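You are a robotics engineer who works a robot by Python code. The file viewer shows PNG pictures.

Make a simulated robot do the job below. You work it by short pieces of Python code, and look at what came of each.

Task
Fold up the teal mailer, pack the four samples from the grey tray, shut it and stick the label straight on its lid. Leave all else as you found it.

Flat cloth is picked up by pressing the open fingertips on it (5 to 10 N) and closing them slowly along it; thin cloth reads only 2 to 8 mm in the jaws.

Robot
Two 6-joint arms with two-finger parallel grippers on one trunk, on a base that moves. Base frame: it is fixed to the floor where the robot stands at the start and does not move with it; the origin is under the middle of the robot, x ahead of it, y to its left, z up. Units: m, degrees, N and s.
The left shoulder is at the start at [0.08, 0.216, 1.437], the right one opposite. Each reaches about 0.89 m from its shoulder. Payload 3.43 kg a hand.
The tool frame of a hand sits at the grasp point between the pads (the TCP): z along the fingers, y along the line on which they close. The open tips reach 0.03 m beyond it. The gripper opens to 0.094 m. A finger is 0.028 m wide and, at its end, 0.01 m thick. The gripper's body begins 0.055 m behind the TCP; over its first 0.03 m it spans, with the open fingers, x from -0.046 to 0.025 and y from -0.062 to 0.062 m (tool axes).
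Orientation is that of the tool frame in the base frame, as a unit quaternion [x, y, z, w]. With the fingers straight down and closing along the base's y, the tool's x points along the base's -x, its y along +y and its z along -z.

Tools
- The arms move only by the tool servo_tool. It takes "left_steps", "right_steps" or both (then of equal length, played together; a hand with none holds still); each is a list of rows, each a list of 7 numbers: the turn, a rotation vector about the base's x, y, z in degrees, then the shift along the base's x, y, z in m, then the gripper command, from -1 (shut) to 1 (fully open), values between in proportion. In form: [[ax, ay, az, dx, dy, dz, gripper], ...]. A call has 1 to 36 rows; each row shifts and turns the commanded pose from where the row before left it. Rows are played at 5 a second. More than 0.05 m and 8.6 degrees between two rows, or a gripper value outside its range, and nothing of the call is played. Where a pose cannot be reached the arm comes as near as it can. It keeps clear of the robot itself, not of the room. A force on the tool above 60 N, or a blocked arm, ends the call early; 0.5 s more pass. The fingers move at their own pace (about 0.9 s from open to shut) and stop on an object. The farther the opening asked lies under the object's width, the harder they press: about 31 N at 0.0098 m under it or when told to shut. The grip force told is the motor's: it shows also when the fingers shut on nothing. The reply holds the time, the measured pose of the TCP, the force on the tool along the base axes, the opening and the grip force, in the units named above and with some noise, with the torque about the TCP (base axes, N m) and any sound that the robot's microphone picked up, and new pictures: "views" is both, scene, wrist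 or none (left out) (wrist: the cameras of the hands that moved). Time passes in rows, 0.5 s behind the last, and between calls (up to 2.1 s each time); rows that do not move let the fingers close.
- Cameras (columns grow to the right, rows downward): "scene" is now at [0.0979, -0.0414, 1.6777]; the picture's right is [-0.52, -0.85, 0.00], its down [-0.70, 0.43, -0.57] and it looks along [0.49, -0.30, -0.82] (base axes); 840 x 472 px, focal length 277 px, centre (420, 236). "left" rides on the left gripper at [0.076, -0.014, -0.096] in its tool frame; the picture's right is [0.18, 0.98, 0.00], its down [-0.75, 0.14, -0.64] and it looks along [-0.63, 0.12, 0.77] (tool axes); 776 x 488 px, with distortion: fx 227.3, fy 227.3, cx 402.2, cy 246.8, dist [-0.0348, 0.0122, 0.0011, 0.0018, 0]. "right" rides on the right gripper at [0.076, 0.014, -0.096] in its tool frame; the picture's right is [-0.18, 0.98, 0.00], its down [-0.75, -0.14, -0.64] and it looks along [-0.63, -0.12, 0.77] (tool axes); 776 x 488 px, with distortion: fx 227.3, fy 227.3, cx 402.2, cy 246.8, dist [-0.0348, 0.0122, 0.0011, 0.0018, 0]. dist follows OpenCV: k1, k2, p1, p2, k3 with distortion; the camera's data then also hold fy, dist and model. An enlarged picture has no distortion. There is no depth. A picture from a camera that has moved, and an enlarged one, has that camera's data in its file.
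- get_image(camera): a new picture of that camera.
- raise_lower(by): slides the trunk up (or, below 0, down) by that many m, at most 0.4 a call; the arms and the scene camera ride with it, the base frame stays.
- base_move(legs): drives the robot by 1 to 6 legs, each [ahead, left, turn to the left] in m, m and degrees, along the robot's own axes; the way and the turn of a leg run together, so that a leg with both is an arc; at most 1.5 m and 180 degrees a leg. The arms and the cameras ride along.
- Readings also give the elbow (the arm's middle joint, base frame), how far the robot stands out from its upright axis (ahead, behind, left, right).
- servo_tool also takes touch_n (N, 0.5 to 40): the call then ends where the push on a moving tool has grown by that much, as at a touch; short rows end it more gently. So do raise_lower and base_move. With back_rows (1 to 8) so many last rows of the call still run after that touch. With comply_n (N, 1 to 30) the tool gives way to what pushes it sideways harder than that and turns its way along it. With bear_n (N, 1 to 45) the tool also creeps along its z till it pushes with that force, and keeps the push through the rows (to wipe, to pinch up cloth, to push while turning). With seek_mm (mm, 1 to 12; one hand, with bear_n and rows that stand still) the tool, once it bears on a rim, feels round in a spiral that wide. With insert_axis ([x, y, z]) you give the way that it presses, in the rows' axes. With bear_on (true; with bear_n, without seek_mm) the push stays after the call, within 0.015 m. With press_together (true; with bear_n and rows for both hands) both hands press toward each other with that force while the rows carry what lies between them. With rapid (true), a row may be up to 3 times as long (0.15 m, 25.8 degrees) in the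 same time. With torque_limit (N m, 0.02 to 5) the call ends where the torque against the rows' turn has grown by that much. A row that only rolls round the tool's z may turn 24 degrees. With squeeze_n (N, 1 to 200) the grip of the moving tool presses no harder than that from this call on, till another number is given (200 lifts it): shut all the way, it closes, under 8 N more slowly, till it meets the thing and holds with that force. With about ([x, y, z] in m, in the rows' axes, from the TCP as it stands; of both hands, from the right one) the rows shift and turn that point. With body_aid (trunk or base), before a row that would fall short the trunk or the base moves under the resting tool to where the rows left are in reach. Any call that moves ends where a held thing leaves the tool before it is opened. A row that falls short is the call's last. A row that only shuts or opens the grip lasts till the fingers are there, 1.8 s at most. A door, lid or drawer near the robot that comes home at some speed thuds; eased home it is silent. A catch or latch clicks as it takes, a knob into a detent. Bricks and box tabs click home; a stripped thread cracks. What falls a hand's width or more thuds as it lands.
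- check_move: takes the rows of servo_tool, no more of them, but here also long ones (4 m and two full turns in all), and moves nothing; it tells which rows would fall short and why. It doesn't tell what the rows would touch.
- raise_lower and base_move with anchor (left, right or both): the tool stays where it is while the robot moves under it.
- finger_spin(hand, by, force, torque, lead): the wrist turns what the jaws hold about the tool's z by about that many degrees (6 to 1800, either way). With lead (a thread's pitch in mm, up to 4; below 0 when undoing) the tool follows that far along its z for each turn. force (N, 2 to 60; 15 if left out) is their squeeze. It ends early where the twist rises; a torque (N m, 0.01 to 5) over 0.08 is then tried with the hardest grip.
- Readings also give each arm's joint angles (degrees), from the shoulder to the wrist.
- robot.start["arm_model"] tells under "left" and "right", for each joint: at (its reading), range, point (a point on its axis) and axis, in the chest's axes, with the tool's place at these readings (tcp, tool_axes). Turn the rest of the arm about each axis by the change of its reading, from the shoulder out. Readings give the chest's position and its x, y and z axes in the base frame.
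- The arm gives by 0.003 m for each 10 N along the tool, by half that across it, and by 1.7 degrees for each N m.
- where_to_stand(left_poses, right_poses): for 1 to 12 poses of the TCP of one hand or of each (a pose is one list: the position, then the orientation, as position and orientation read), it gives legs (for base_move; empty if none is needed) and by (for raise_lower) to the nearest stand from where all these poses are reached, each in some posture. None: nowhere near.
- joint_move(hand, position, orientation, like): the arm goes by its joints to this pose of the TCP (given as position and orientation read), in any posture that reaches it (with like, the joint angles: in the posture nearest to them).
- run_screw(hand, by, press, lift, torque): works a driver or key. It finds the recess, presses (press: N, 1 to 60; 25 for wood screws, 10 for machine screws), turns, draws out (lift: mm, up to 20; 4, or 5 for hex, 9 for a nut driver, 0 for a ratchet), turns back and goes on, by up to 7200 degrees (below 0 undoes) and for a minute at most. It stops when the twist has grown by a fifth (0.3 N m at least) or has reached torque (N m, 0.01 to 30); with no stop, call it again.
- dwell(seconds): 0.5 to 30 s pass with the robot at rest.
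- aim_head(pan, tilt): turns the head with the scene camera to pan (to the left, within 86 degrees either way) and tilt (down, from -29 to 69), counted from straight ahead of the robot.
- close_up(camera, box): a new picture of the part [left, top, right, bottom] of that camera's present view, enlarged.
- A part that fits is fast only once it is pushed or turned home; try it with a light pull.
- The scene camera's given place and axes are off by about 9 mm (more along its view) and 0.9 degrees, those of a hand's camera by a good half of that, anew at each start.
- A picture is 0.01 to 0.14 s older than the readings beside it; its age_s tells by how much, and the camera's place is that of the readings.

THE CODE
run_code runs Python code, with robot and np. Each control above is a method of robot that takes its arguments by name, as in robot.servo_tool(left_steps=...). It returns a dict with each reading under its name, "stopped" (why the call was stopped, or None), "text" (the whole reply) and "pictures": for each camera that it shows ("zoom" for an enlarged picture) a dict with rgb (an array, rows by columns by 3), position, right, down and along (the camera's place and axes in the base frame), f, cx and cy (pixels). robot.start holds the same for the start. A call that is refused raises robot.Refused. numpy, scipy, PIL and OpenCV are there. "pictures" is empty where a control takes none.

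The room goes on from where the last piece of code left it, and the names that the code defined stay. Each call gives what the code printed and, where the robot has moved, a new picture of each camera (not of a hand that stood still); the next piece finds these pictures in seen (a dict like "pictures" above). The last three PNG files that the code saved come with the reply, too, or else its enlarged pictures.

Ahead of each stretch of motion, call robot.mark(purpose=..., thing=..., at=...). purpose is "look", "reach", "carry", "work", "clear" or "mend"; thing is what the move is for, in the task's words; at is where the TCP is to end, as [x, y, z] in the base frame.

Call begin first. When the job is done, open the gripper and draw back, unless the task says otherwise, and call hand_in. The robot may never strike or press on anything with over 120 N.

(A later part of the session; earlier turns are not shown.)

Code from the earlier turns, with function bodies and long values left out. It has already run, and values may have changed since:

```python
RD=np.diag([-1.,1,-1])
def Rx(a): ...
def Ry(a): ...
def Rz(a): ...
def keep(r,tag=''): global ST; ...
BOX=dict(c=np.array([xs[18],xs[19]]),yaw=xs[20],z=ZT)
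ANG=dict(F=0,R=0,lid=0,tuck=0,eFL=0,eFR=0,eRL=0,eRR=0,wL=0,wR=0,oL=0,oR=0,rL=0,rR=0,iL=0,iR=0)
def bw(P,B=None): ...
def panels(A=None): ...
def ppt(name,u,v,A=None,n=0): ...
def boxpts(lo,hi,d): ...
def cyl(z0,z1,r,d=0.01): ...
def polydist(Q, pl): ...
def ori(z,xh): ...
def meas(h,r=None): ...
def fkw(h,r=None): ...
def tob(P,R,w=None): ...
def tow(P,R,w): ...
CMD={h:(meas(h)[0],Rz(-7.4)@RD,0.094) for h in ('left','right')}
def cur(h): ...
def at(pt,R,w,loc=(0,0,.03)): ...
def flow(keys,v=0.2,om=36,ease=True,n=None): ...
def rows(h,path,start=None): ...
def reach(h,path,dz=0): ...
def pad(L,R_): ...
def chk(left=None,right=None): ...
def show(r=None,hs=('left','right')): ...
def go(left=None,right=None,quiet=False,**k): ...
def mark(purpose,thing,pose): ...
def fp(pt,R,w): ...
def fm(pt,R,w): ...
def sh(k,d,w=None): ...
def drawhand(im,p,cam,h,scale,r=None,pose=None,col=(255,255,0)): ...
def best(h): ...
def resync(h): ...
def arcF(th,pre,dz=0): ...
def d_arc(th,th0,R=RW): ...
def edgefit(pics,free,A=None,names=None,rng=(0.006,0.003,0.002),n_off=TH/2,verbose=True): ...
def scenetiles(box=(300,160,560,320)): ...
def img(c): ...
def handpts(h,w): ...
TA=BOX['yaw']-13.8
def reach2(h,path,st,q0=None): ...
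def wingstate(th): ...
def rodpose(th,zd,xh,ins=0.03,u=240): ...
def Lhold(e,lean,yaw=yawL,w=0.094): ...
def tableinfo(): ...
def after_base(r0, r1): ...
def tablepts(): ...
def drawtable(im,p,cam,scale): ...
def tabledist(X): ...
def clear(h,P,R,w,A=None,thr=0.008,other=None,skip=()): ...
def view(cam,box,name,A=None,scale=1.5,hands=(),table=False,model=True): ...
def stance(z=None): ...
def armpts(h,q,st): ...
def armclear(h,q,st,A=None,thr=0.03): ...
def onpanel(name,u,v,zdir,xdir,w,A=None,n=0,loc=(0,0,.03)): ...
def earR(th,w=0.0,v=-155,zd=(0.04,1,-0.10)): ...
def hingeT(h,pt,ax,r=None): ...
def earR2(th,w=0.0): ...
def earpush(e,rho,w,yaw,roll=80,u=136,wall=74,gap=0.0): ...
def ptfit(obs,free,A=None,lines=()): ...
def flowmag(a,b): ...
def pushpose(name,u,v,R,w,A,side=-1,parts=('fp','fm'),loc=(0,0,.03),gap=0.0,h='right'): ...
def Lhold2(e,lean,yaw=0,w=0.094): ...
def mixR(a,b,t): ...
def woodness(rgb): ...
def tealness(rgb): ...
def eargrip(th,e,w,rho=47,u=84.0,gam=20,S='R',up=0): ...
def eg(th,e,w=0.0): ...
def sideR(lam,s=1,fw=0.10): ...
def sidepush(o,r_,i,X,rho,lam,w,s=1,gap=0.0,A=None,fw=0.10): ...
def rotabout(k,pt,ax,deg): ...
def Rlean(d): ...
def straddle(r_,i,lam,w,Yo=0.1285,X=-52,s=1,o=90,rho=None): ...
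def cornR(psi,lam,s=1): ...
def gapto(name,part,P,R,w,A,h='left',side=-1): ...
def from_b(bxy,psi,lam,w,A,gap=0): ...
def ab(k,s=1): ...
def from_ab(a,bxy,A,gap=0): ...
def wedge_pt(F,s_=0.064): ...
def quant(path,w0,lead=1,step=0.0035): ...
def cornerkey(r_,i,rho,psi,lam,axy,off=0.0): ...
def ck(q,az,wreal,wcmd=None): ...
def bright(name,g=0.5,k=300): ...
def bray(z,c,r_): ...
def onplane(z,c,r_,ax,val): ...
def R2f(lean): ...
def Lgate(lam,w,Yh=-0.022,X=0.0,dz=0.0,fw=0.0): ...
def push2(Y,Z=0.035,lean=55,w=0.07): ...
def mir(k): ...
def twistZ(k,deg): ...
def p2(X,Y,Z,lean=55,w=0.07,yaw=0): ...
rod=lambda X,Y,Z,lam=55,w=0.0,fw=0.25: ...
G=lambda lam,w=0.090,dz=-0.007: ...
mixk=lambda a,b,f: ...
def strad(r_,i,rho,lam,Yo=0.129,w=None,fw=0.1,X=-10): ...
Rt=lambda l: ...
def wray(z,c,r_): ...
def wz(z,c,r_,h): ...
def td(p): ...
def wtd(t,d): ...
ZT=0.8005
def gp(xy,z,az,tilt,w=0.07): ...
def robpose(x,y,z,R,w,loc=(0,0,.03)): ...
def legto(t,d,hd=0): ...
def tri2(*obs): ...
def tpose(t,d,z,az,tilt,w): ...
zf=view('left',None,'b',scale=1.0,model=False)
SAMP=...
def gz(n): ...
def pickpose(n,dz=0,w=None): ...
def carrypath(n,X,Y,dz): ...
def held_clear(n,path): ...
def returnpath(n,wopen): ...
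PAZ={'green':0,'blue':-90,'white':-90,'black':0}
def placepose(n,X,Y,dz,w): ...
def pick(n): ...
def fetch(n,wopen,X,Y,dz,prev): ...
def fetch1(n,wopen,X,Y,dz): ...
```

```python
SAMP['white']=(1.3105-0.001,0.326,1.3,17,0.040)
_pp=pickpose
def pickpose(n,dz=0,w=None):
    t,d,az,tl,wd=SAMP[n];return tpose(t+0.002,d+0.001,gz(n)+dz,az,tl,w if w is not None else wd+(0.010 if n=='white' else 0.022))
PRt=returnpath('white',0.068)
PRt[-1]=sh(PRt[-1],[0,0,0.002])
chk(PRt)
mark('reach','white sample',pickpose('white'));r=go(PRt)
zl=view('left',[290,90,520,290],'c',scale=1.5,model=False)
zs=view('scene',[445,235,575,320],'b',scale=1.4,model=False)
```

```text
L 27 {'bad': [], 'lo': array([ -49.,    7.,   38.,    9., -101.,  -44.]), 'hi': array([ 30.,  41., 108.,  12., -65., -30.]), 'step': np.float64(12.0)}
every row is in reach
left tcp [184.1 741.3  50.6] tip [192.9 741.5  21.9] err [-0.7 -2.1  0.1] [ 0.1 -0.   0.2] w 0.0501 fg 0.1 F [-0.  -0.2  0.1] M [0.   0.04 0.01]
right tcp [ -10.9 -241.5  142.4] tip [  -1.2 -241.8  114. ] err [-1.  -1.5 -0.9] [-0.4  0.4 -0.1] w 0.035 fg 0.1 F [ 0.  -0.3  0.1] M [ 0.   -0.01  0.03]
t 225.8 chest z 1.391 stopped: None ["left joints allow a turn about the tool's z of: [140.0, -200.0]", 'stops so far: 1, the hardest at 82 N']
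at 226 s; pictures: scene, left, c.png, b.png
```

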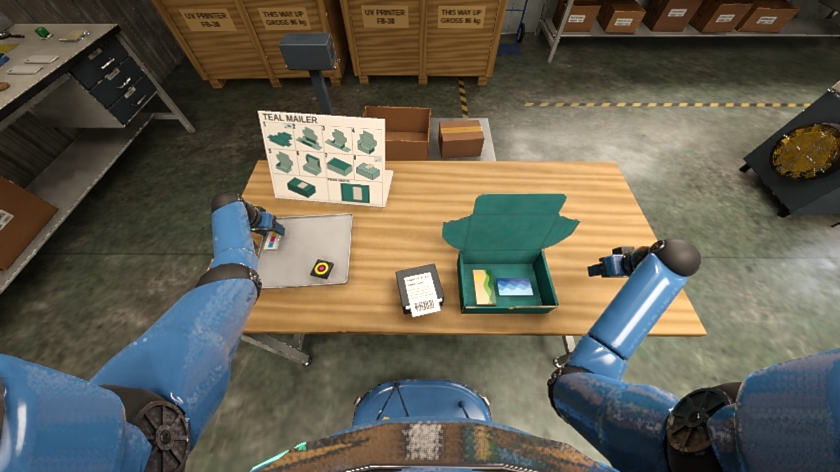

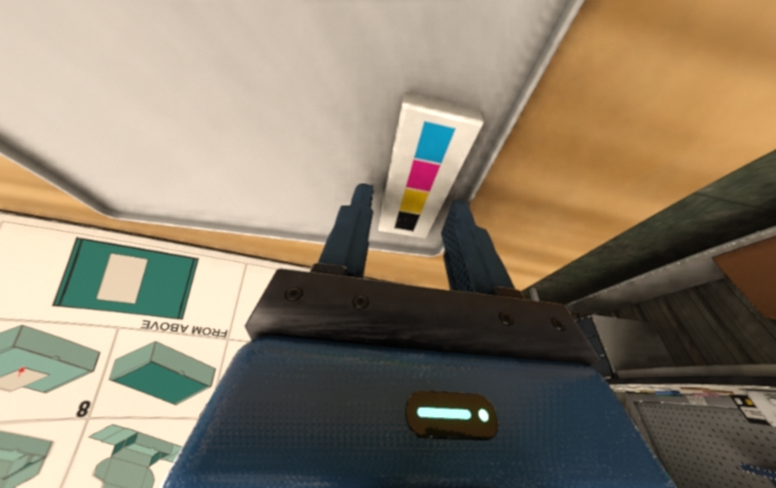

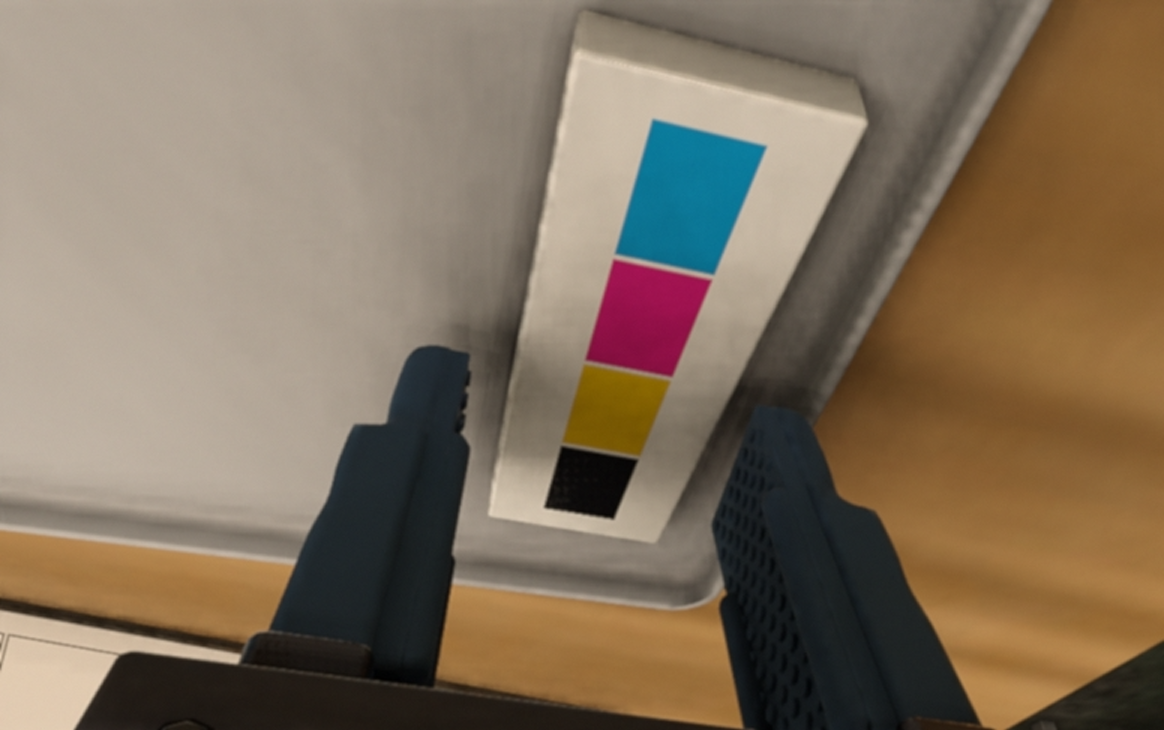

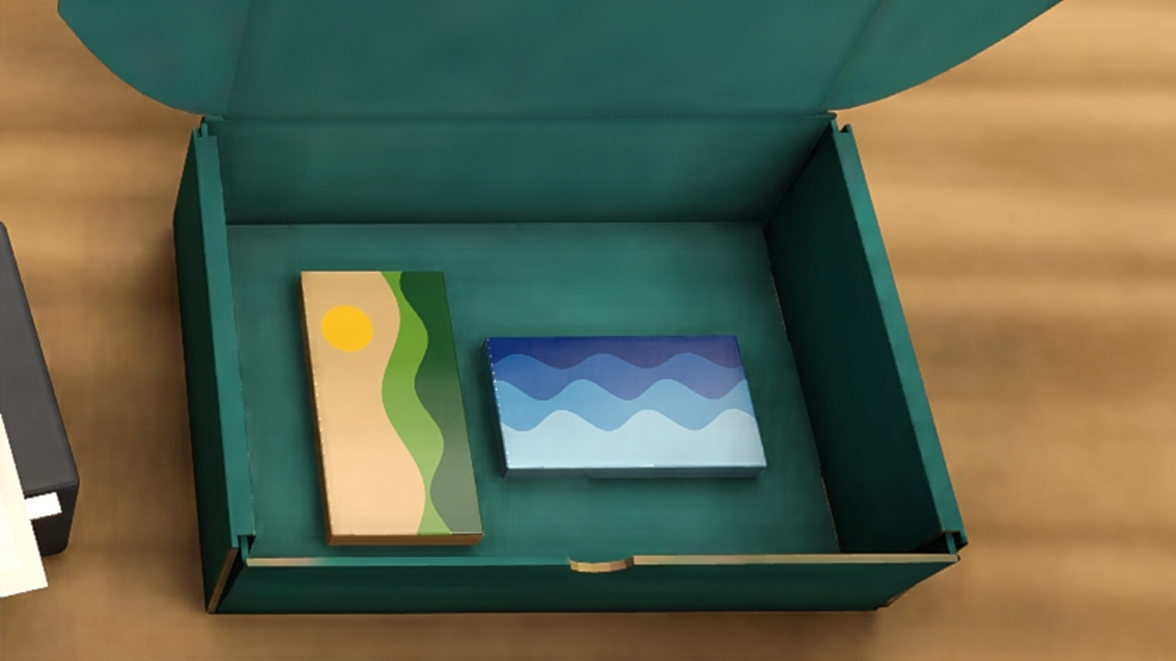

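```python
for h in (0.013,0.015):
    print(h,'white',[td(wz(zl,c,r_,ZT+h)).round(4) for c,r_ in ((573,52),(867,122),(656,541),(489,515))])
for h in (0.008,0.011): print(h,'rim top',[td(wz(zl,c,r_,ZT+h)).round(4) for c,r_ in ((1036,10),(930,200),(830,385))])
print('rim base',[td(wz(zl,c,r_,ZT+0.003)).round(4) for c,r_ in ((935,130),(785,370))], 'white bottom',[td(wz(zl,c,r_,ZT+0.003)).round(4) for c,r_ in ((581,12),(856,78))])
P,R,w=meas('left');c=P+R@np.array([.014,w/2,.03]);print('finger corner',td(c),c[2]-ZT,'seen',[td(wz(zl,c_,r_,c[2])).round(4) for c_,r_ in ((756,407),(808,415),(468,354))])
```

```text
0.013 white [array([1.2922, 0.2642]), array([1.3324, 0.2634]), array([1.3335, 0.3632]), array([1.294 , 0.3642])]
0.015 white [array([1.2921, 0.2633]), array([1.3316, 0.2625]), array([1.3327, 0.3606]), array([1.2939, 0.3615])]
0.008 rim top [array([1.3477, 0.2482]), array([1.3493, 0.2739]), array([1.3523, 0.312 ])]
0.011 rim top [array([1.3462, 0.2473]), array([1.3477, 0.2724]), array([1.3506, 0.3095])]
rim base [array([1.3465, 0.2665]), array([1.3449, 0.3148])] white bottom [array([1.2926, 0.2636]), array([1.3319, 0.2626])]
finger corner [1.3342 0.3122] 0.01786580428346085 seen [array([1.3367, 0.312 ]), array([1.3465, 0.3115]), array([1.2844, 0.3131])]
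at 226 s; pictures: none, as the robot has not moved
```

```python
SAMP['white']=(1.3105-0.003,0.326,1.3,17,0.040)
PD=[pickpose('white',d) for d in (0.011,0.007,0.003,0.001)]
r=go(PD,touch_n=5)
if not r['stopped']:
    r=go([pickpose('white',0.001,0.034)]*2)
    if abs(r['left_gripper_width']-0.04)<0.004 and r['left_finger_force']>6:
        PC=carrypath('white',-0.003,-0.040-0.0135,0.0118)
        print(held_clear('white',PC));t=robot.check_move(left_steps=rows('left',PC))['text'];print(t)
        if 'every row' in t:
            mark('carry','white sample',PC[-1]);r=go(PC)
```

```text
left tcp [185.7 739.1  38.2] tip [194.5 739.3   9.5] err [ 0.9 -2.3  0.7] [ 0.  -0.1  0.2] w 0.0501 fg 0.1 F [ 0.8  0.2 -0.6] M [-0.01 -0.03  0.  ]
right tcp [ -10.7 -241.5  142.4] tip [  -1.  -241.6  114. ] err [-0.8 -1.5 -0.9] [-0.3  0.4  0. ] w 0.035 fg 0.1 F [-0.2  0.6  0.4] M [ 0.01 -0.01  0.  ]
t 227.1 chest z 1.391 stopped: None ["left joints allow a turn about the tool's z of: [140.0, -200.0]", 'stops so far: 1, the hardest at 82 N']
left tcp [184.5 740.6  37.5] tip [193.3 740.7   8.8] err [-0.3 -0.8  0. ] [ 0.  -0.   0.2] w 0.0394 fg 16.0 F [0.1 0.  0.3] M [-0.02 -0.02  0.  ]
right tcp [ -10.8 -241.4  142.4] tip [  -1.1 -241.5  114. ] err [-0.9 -1.4 -0.9] [-0.3  0.4  0. ] w 0.035 fg 0.0 F [0.3 0.6 0.6] M [ 0.04 -0.    0.02]
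t 228.3 chest z 1.391 stopped: None ["left joints allow a turn about the tool's z of: [140.0, -200.0]", 'stops so far: 1, the hardest at 82 N']
[]
every row is in reach
left tcp [ -2.4 -45.5  48. ] tip [ -2.5 -54.3  19.3] err [ 0.6 -0.8 -0.3] [ 0.   0.3 -0. ] w 0.0394 fg 15.7 F [-0.3 -1.1  1.1] M [-0.02 -0.05  0.  ]
right tcp [ -10.8 -241.6  142.4] tip [  -0.9 -241.8  114.1] err [-0.9 -1.6 -0.9] [-0.4  0.1 -0. ] w 0.035 fg 0.1 F [ 0.6 -0.1  0.3] M [-0.    0.01  0.02]
t 234.8 chest z 1.391 stopped: None ["left joints allow a turn about the tool's z of: [130.0, -210.0]", 'stops so far: 1, the hardest at 82 N']
at 235 s; pictures: scene, left
```

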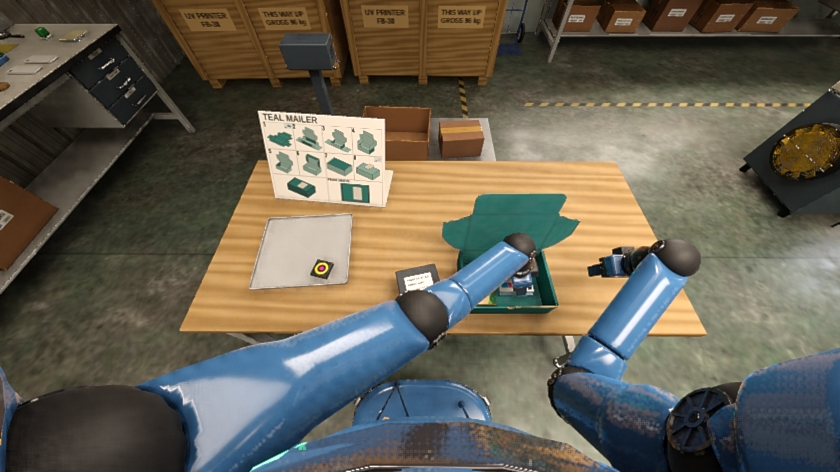

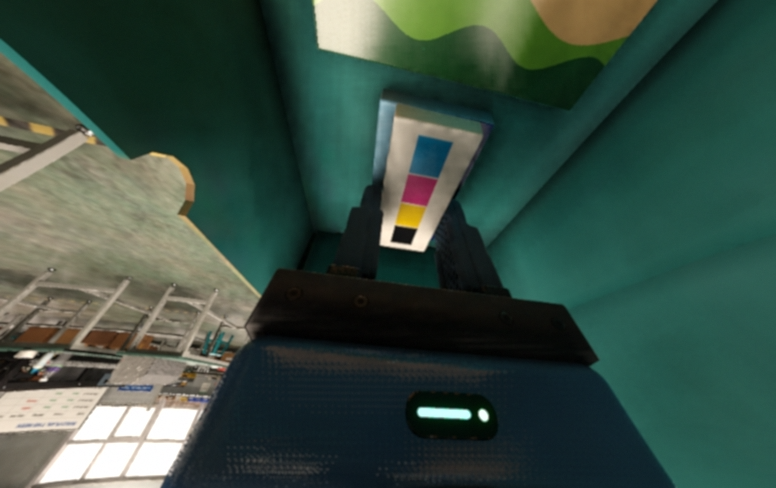

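```python
SAMP['black']=(1.1258,0.1933,-13.5,8,0.0545)
print(fetch1('black',0.054,0.0,0.051,0.0110))
```

```text
held [] []
every row is in reach
left tcp [ 55.4 560.7  35.2] tip [ 59.5 559.6   5.5] err [-0.  -1.1 -0.2] [-0.3 -0.1  0.3] w 0.0554 fg 18.9 F [0.5 0.1 0.5] M [-0.01  0.01 -0.01]
t 241.6 chest z 1.391 stopped: None ["left joints allow a turn about the tool's z of: [140.0, -200.0]", 'stops so far: 1, the hardest at 82 N']
every row is in reach
left tcp [-4.  50.  45.9] tip [ 0.2 50.1 16.2] err [ 0.1 -1.  -0.5] [ 0.1 -0.1  0.3] w 0.0556 fg 18.7 F [ 1.3 -0.5  3.1] M [ 0.01 -0.05  0.01]
t 245.7 chest z 1.391 stopped: None ["left joints allow a turn about the tool's z of: [220.0, -120.0]", 'stops so far: 1, the hardest at 82 N']
True
at 246 s; pictures: scene, left
```

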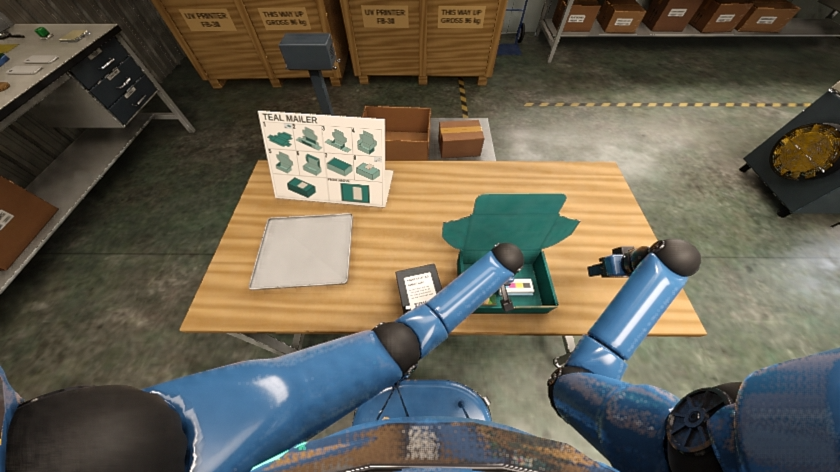

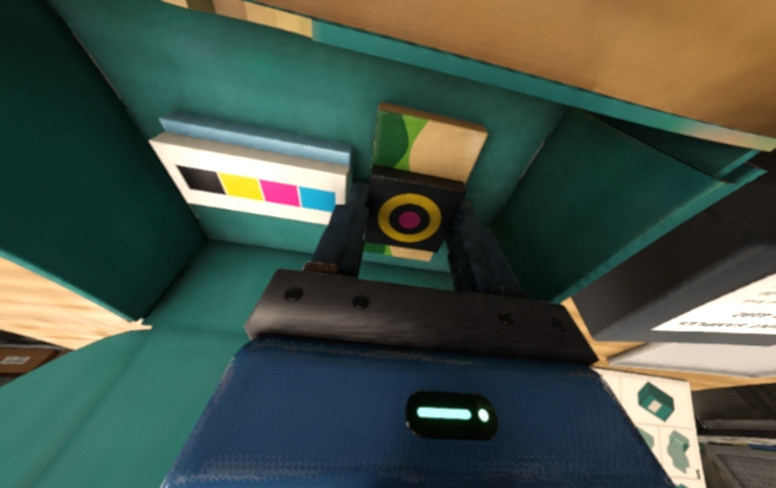

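```python
RW=85.0
def LA(phi,w=None,t=None,R=None):
    R=RW if R is None else R;A={**ANG,'R':R,'lid':phi+90-R}
    if w is not None: A['wL']=A['wR']=w
    if t is not None: A['tuck']=t
    return A
def wing(s,phi,w,gw,gam=15,u=255,h=40,up=0):
    g=np.radians(gam);k=onpanel('wL' if s>0 else 'wR',u,s*(114.9+h),(-np.cos(g),-s*np.sin(g),0),(0,s,0),gw,LA(phi,w),loc=(0,0,.03))
    return (k[0]-k[1][:,2]*up,k[1],gw)
def tuckgrip(phi,t,gw,r_=52,ov=42,out=0):
    return onpanel('tuck',315.8+r_,-(109.5-ov+out*1e3),(0,1,0),(1,0,0),gw,LA(phi,89,t),loc=(0,0,.03))
def tomine(k,st):
    s=stance();M=Rz(s[3]-st[3]);return (np.array([s[0],s[1],s[2]])+M@(k[0]-np.array(st[:3])),M@k[1],k[2])
def chkat(st,left=None,right=None):
    kw={}
    if left and right: left,right=pad(left,right)
    for h,p in (('left',left),('right',right)):
        if p: kw[h+'_steps']=rows(h,[tomine(k,st) for k in p])
    return robot.check_move(**kw)['text']
WK=lambda s:[wing(s,-8,0,0.03,up=0.05),wing(s,-8,0,0.03),wing(s,-8,45,0),wing(s,-8,92,0),wing(s,20,93,0),wing(s,40,92,0),wing(s,54,90,0),wing(s,54,90,0.012,up=0.05)]
TK=[tuckgrip(54,0,0.03,out=0.05),tuckgrip(54,0,0),tuckgrip(54,45,0),tuckgrip(54,88,0),tuckgrip(70,100,0,r_=35)]
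for k in WK(1)+TK: print(np.round((k[0]+k[1][:,2]*.03)*1e3),k[1][:,2].round(2),k[1][:,0].round(2))
for st in [(-0.50,0,1.39,0),(-0.50,0,1.45,0),(-0.55,0,1.39,0),(-0.55,-0.05,1.39,0),(-0.55,-0.05,1.33,0),(-0.58,-0.05,1.36,0)]:
    print(st)
    for h,p in (('left',WK(1)),('right',WK(-1)+TK)):
        es,qs=reach2(h,p,st,q0=None);print('  ',h,es,[q[4] for q in qs],[q[5] for q in qs])
```

```text
[109. 168. 221.] [-0.13 -0.26 -0.96] [-0.04  0.97 -0.26]
[102. 155. 173.] [-0.13 -0.26 -0.96] [-0.04  0.97 -0.26]
[ 74. 143. 177.] [ 0.05 -0.18 -0.98] [-0.71  0.68 -0.16]
[ 63. 114. 179.] [ 0.12  0.01 -0.99] [-0.99 -0.03 -0.12]
[ 18. 113. 154.] [ 0.57  0.01 -0.82] [-0.82 -0.05 -0.57]
[ -4. 114. 126.] [ 0.82  0.01 -0.57] [-0.57 -0.03 -0.82]
[-13. 115. 102.] [ 0.93 -0.   -0.36] [-0.36  0.   -0.93]
[-60. 115. 120.] [ 0.93 -0.   -0.36] [-0.36  0.   -0.93]
[ -81. -117.  200.] [0. 1. 0.] [-0.81  0.    0.59]
[-81. -67. 200.] [0. 1. 0.] [-0.81  0.    0.59]
[-90. -67. 162.] [0. 1. 0.] [-0.99  0.   -0.16]
[-71. -67. 129.] [0. 1. 0.] [-0.62  0.   -0.79]
[-65. -67.  97.] [0. 1. 0.] [-0.17  0.   -0.98]
(-0.5, 0, 1.39, 0)
   left [58, 18, 9, 5, 0, 0, 0, 0] [-115, -115, -115, -115, -86, -53, -33, -39] [-81, -82, -35, 14, 20, 34, 61, 67]
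   right [58, 18, 9, 5, 0, 0, 0, 0, 0, 0, 0, 0, 0] [-115, -115, -115, -115, -86, -53, -33, -39, -112, -104, -105, -104, -103] [-81, -82, -35, 14, 20, 34, 61, 66, 38, 38, -14, -64, -99]
(-0.5, 0, 1.45, 0)
   left [3, 0, 0, 0, 0, 0, 0, 0] [-115, -109, -107, -106, -75, -43, -28, -35] [-84, -85, -37, 14, 22, 41, 79, 82]
   right [3, 0, 0, 0, 0, 0, 0, 0, 0, 0, 0, 0, 0] [-115, -109, -107, -106, -75, -43, -28, -35, -112, -104, -104, -103, -101] [-84, -85, -37, 14, 22, 41, 79, 82, 26, 26, -26, -78, -115]
(-0.55, 0, 1.39, 0)
   left [5, 0, 0, 0, 0, 0, 0, 0] [-115, -110, -111, -111, -84, -52, -30, -34] [-84, -84, -37, 13, 18, 29, 52, 56]
   right [5, 0, 0, 0, 0, 0, 0, 0, 0, 0, 0, 0, 0] [-115, -110, -111, -111, -84, -52, -30, -34, -109, -103, -103, -102, -101] [-84, -84, -37, 13, 18, 29, 52, 55, 36, 37, -16, -66, -103]
(-0.55, -0.05, 1.39, 0)
   left [9, 0, 0, 0, 0, 0, 0, 0] [-115, -111, -112, -112, -84, -49, -23, -25] [-89, -89, -42, 8, 11, 17, 33, 38]
   right [0, 0, 0, 0, 0, 0, 0, 0, 0, 0, 0, 0, 0] [-114, -108, -110, -110, -85, -56, -37, -44, -103, -95, -96, -95, -95] [-79, -80, -32, 18, 24, 38, 61, 64, 37, 37, -15, -66, -102]
(-0.55, -0.05, 1.33, 0)
   left [59, 28, 36, 35, 0, 0, 0, 0] [-115, -115, -115, -115, -94, -60, -32, -34] [-86, -87, -40, 7, 10, 14, 23, 27]
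   right [44, 11, 20, 21, 0, 0, 0, 0, 0, 0, 0, 0, 0] [-115, -115, -115, -115, -95, -65, -44, -50, -102, -95, -96, -95, -95] [-77, -77, -30, 17, 22, 32, 49, 52, 48, 48, -4, -54, -88]
(-0.58, -0.05, 1.36, 0)
   left [0, 0, 0, 0, 0, 0, 0, 0] [-114, -108, -113, -113, -88, -54, -28, -30] [-89, -90, -42, 7, 10, 14, 24, 27]
   right [0, 0, 0, 0, 0, 0, 0, 0, 0, 0, 0, 0, 0] [-112, -106, -110, -110, -88, -59, -39, -44, -102, -95, -95, -95, -95] [-80, -81, -32, 17, 22, 32, 51, 53, 41, 41, -11, -61, -97]
at 246 s; pictures: none, as the robot has not moved
```

```python
def mid_between(a,b): return ((a[0]+b[0])/2+[0,0,0.03],mixR(a[1],b[1],0.5),a[2])
tm=lambda: mid_between(WK(-1)[-1],TK[0])
for st in [(-0.55,-0.02,1.39,0),(-0.55,-0.02,1.43,0),(-0.58,-0.03,1.39,0),(-0.60,-0.03,1.39,0)]:
    L=[at([-0.05,0.2,0.16],sideR(0,1,0.3),0.03)]+WK(1);Rr=[at([-0.05,-0.2,0.16],sideR(0,-1,0.3),0.03)]+WK(-1)
    print(st,'L:',chkat(st,left=L));print('   R:',chkat(st,right=Rr+[sh(tm(),[0,-0.05,0])]+TK))
```

```text
(-0.55, -0.02, 1.39, 0) L: left hand would fall short: row 2 (row 2: joint 5 at its end (1 is at the shoulder); short by 0.089 m and 44.0 degrees; another posture of the arm reaches the last pose; with body_aid the robot looks for a place from which the rows are in reach)
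   R: right hand would fall short: row 1, 2, 3, 4, 5, 6, 7, 8, 9, 10, 11, 12, 13, 14, 15 (row 1: the arm would meet the other arm; short by 0.1 m and 1.0 degrees; the last pose is in reach with the trunk moved by -0.3 m; with body_aid the robot looks for a place from which the rows are in reach)
(-0.55, -0.02, 1.43, 0) L: every row is in reach
   R: right hand would fall short: row 1, 2, 3, 4, 5, 6, 7, 8, 9, 10, 11, 12, 13, 14, 15 (row 1: the arm would meet the other arm; short by 0.099 m and 1.0 degrees; the last pose is in reach with the trunk moved by -0.35 m; with body_aid the robot looks for a place from which the rows are in reach)
(-0.58, -0.03, 1.39, 0) L: every row is in reach
   R: right hand would fall short: row 1, 2, 3, 4, 5, 6, 7, 8, 9, 10, 11, 12, 13, 14, 15 (row 1: the arm would meet the other arm; short by 0.099 m and 1.0 degrees; the last pose is in reach with the trunk moved by -0.25 m; with body_aid the robot looks for a place from which the rows are in reach)
(-0.6, -0.03, 1.39, 0) L: every row is in reach
   R: right hand would fall short: row 1, 2, 3, 4, 5, 6, 7, 8, 9, 10, 11, 12, 13, 14, 15 (row 1: the arm would meet the other arm; short by 0.094 m and 0.0 degrees; the last pose is in reach with the trunk moved by -0.25 m; with body_aid the robot looks for a place from which the rows are in reach)
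at 246 s; pictures: scene
```

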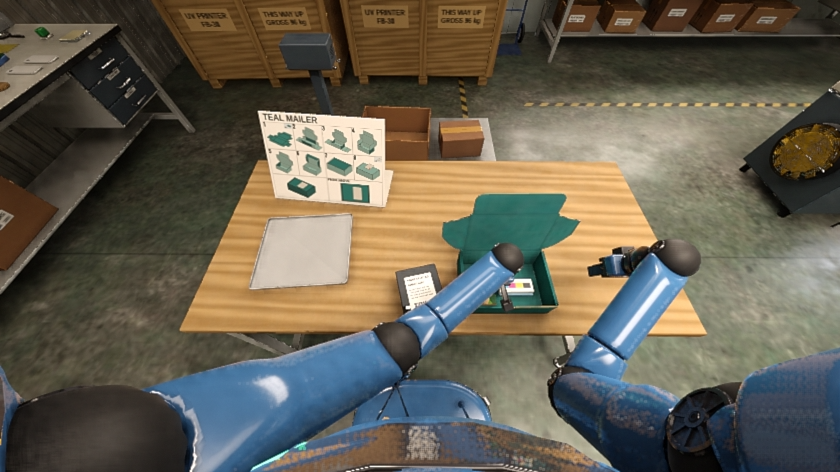

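```python
for st in [(-0.58,-0.03,1.391,0),(-0.60,-0.03,1.391,0),(-0.56,-0.02,1.42,0)]:
    L=[at([-0.05,0.2,0.16],sideR(0,1,0.3),0.03)]*2+WK(1);Rr=[at([-0.1,-0.45,0.12],sideR(0,-1,0.35),0.03),at([-0.05,-0.2,0.16],sideR(0,-1,0.3),0.03)]+WK(-1)
    print(st,chkat(st,left=L,right=Rr+[sh(tm(),[0,-0.05,0])]+TK))
```

```text
(-0.58, -0.03, 1.391, 0) every row is in reach
(-0.6, -0.03, 1.391, 0) every row is in reach
(-0.56, -0.02, 1.42, 0) every row is in reach
at 246 s; pictures: scene
```

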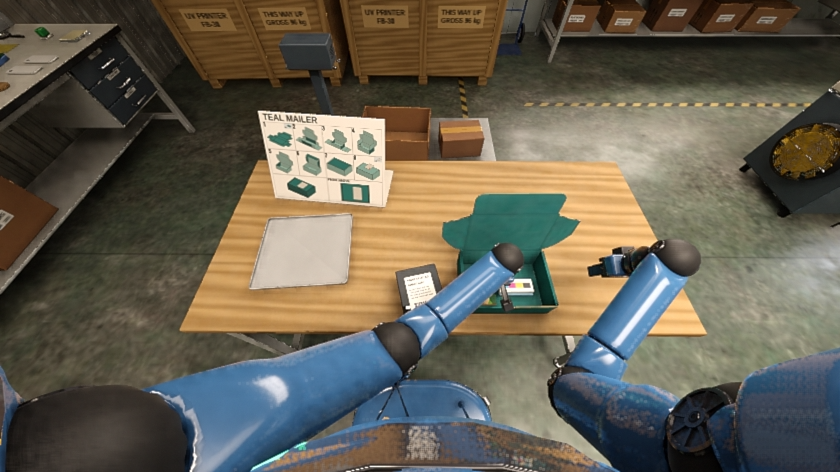

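```python
st1=(-0.585,-0.02,1.391,0)
kp_=WK(1)[0]
park=tomine(at([-0.02,0.21,0.165],Ry(-8)@kp_[1],0.035),st1)
k0=cur('left');k0=(k0[0],k0[1],0.0615)
LP=[k0,k0]+quant(flow([k0,sh(k0,[0,0,0.05]),at([0.0,0.09,0.115],mixR(k0[1],park[1],0.15),0.06),at([0.01,0.28,0.145],mixR(k0[1],park[1],0.6),0.045),park],v=0.2,om=38),0.0615)
print([(i,c) for i,k in enumerate(LP) for c in [clear('left',*k,thr=0.01,skip=('base',))] if c]);chk(LP)
mark('clear','black sample',LP[-1]);r=go(LP)
w_=bw([st1[0],st1[1],0]);t_,d_=td(w_);leg=legto(t_,d_+0.0025,BOX['yaw']-TA);print(leg)
mark('reach','wings of the lid',WK(1)[0])
r0=dict(ST);r=keep(robot.base_move(legs=[leg]));after_base(r0,r);print(r['stopped'],stance())
z1=view('scene',[320,130,500,290],'a',scale=1.4,model=False)
z2=view('scene',[320,130,500,290],'b',scale=1.4,model=True)
```

```text
[]
L 19 {'bad': [(13, 3.5), (14, 13.1), (15, 20.3), (16, 23.9), (17, 23.0), (18, 20.9)], 'lo': array([ -50.,    8.,   60.,   -6., -115.,  -91.]), 'hi': array([  9.,  29., 114.,  17., -84.,  51.]), 'step': np.float64(11.0)}
left hand would fall short: row 15, 16, 17, 19 (row 15: joint 5 at its end (1 is at the shoulder); short by 0.033 m and 5.0 degrees; the last pose is in reach with the trunk moved by 0.05 m; with body_aid the robot looks for a place from which the rows are in reach)
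left tcp [ 24.4 345.7 179.9] tip [ 26.9 339.1 150.8] err [ -91.8 -131.2  -14.1] [ 1.1  1.2 24.9] w 0.0417 fg 0.1 F [-0.1  0.2  0.8] M [0.01 0.   0.01]
right tcp [ -11.  -241.7  142.4] tip [  -1.2 -241.8  114. ] err [-1.1 -1.7 -0.9] [-0.2  0.3  0. ] w 0.035 fg 0.2 F [ 0.1 -0.7  0. ] M [-0.01  0.01 -0.03]
t 249.4 chest z 1.391 stopped: None ['left hand out of reach, approached as far as the arm can: row 15 (row 15: joint 5 at its end (1 is at the shoulder); short by 0.032 m and 5.0 degrees)', "left joints allow a turn about the tool's z of: [120.0, -220.0]", 'stops so far: 1, the hardest at 82 N']
[-0.1337191042239983, -0.2643460739603204, -0.009176646240852904]
None (np.float64(-0.5773467416261994), np.float64(-0.025395827283431677), 1.3912, np.float64(0.5091766462408529))
at 252 s; pictures: scene, right, left, a.png, b.png
```

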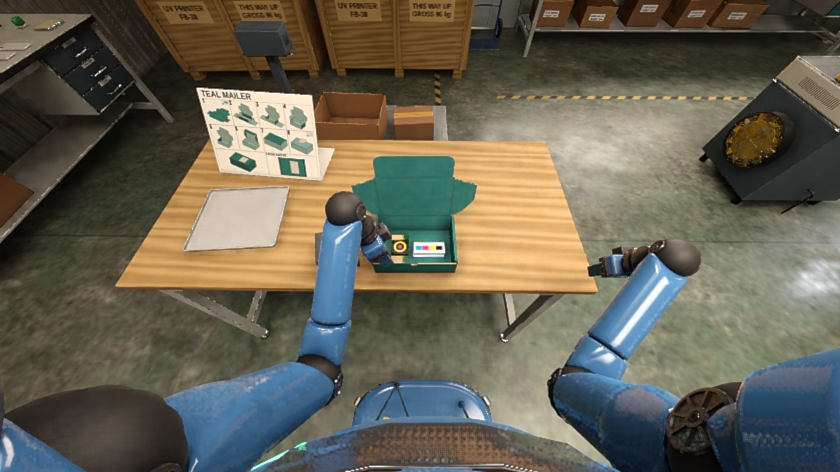

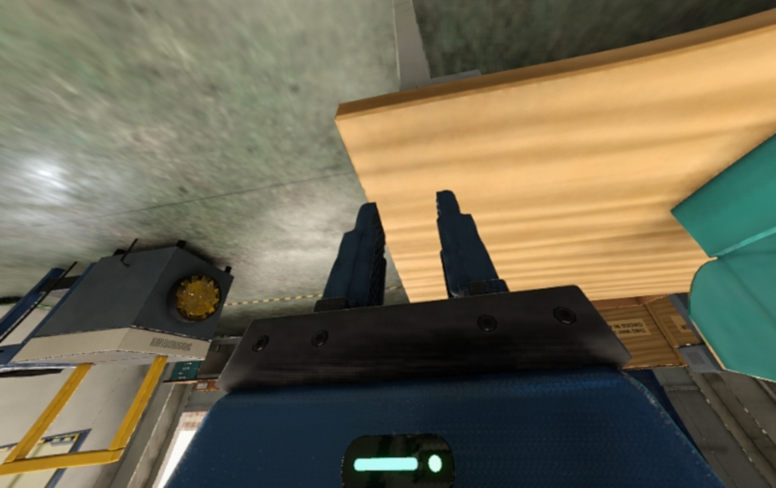

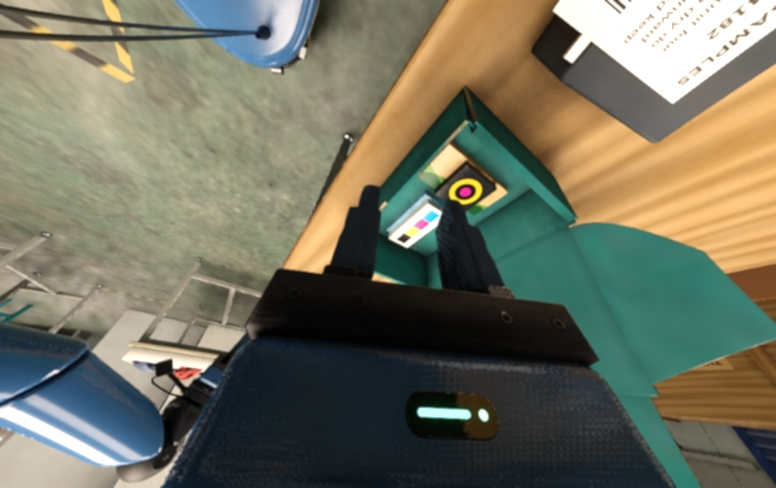

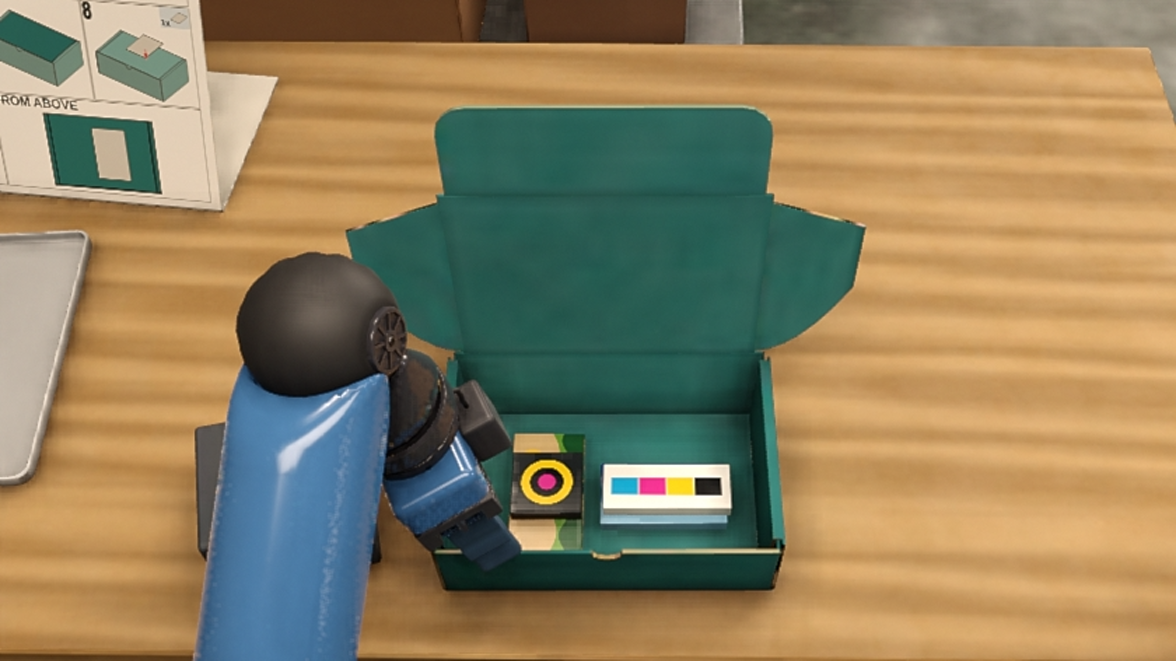

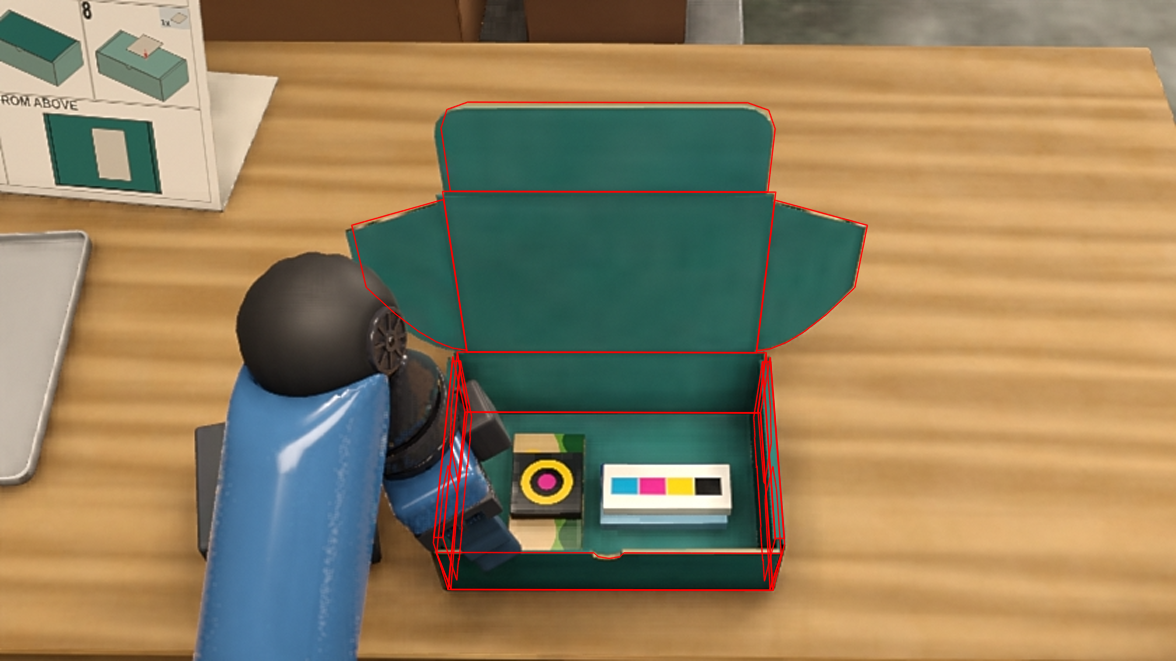

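```python
CMD['left']=(best('left'),meas('left')[1],0.042)
_go=go
def go(left=None,right=None,quiet=False,**k):
    r=_go(left,right,quiet,**k)
    for h in ('left','right'):
        if h+' hand out of reach' in r['text']: P,R,w=meas(h);CMD[h]=(P,R,CMD[h][2]);print('RESYNC',h)
    return r
def ok(left=None,right=None):
    kw={}
    if left and right: left,right=pad(left,right)
    for h,p in (('left',left),('right',right)):
        if p:
            if len(p)>36: p=p[::-1][::2][::-1]
            kw[h+'_steps']=rows(h,p)
    t=robot.check_move(**kw)['text'];print(t);return 'every row' in t
zl=view('left',None,'c',scale=1.5,model=False)
obs=[(z1,346,230,'wL',286,183),(z1,864,227,'wR',286,-183),(z1,437,196,'lid',315.8,114.9),(z1,774,195,'lid',315.8,-114.9),(z1,780,551,'F',-159.1,-122.8),(z1,592,551,'F',-159.1,10.8),(z1,775,589,'oR',-82,-125.2),(z1,445,589,'oL',-82,125.2),(z1,853,287,'wR',227,-183),
 (zl,699,131,'oL',-82,125.2),(zl,705,182,'F',-159.1,122.8),(zl,983,593,'wL',309,114.9)]
A2,B2=ptfit(obs,['x','y','yaw','F','R','lid','wR','wL'])
```

```text
{'x': 1.4, 'y': 0.8, 'yaw': 0.2, 'F': 85.5, 'R': 84.8, 'lid': -0.5, 'wR': -2.0, 'wL': 1.2} res [1.2 0.9 1.3 0.9 0.5 0.4 3.2 1.2 0.4 0.7 1.3 9.5]
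at 252 s; pictures: c.png
```

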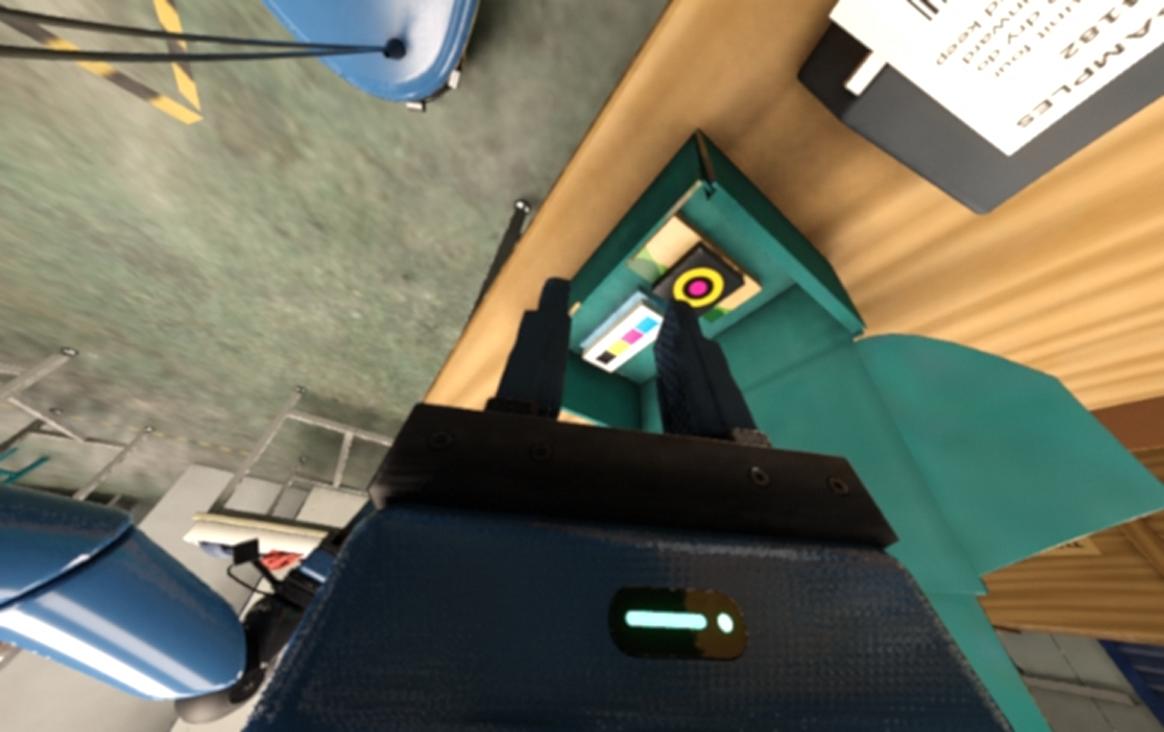

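```python
obs=obs[:6]+obs[7:-1]+[(zl,983,593,'lid',315.8,114.9),(zl,1060,379,'wL',227,183),(zl,981,576,'wL',309,114.9)]
A2,B2=ptfit(obs,['x','y','yaw','F','R','lid','wR','wL'])
ANG.update(A2);BOX.update(B2);RW=ANG['R'];PH0=ANG['R']+ANG['lid']-90;print(PH0,stance())
def approach(s,k0,mids):
    kg=wing(s,PH0,0,0.036);kout=sh(kg,[0,s*0.062,0.003])
    keys=[k0]+[at([x,s*y,z],Ry(-tl)@mixR(k0[1],kg[1],f),0.036) for x,y,z,f,tl in mids]+[kout,kg]
    return flow(keys,v=0.17,om=38)
LP=approach(1,cur('left'),[(-0.03,0.165,0.160,0.5,10),(0.055,0.222,0.170,0.9,7)])
RP=approach(-1,cur('right'),[(-0.04,0.40,0.135,0.4,8),(0.06,0.29,0.165,0.85,8)])
print(len(LP),len(RP))
LP=[cur('left')]*max(0,len(RP)-len(LP))+LP
for h,p in (('left',LP),('right',RP)): print([(i,c) for i,k in enumerate(p) for c in [clear(h,*k,thr=0.01)] if c],reach(h,p))
if ok(LP,RP):
    mark('reach','wings of the lid',LP[-1]);r=go(LP,RP)
    z1=view('scene',[320,130,520,290],'a',scale=1.4,model=True)
    z2=view('left',None,'b',scale=1.5,model=True);z3=view('right',None,'c',scale=1.5,model=True)
```

```text
{'x': 1.8, 'y': 1.2, 'yaw': 0.2, 'F': 85.3, 'R': 84.2, 'lid': 0.4, 'wR': -1.5, 'wL': 0.6} res [1.  0.6 0.8 1.1 0.9 0.7 1.1 0.8 0.2 0.9 3.4 1.9 2.2]
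-5.344473723526434 (np.float64(-0.5787187707706092), np.float64(-0.025602548982025863), 1.3912, np.float64(0.3569895812578352))
12 17
[] {'bad': [], 'lo': array([ -10.,    9.,   48.,   13., -115.,  -94.]), 'hi': array([   9.,   51.,  114.,   17., -105.,  -49.]), 'step': np.float64(19.0)}
[] {'bad': [], 'lo': array([  -2.,    8.,   50.,   14., -107.,  -88.]), 'hi': array([  41.,   49.,  107.,   20., -100.,  -40.]), 'step': np.float64(11.0)}
every row is in reach
left tcp [ 99.6 162.5 201.7] tip [ 96.9 154.8 172.8] err [-1.8 -0.1 -0.5] [ 0.2 -0.1 -0.1] w 0.0368 fg 0.1 F [-0.8  0.2  0.3] M [-0.02  0.03  0.02]
right tcp [  99.9 -161.9  201.7] tip [  97.4 -154.2  172.8] err [-1.5  0.7 -0.5] [-0.1 -0.4 -0.3] w 0.035 fg 0.1 F [-0.2 -0.2  0.2] M [0.01 0.   0.02]
t 256.3 chest z 1.3918 stopped: None ["left joints allow a turn about the tool's z of: [80.0, -260.0]", "right joints allow a turn about the tool's z of: [250.0, -80.0]", 'stops so far: 1, the hardest at 82 N']
at 256 s; pictures: scene, right, left, a.png, b.png, c.png
```

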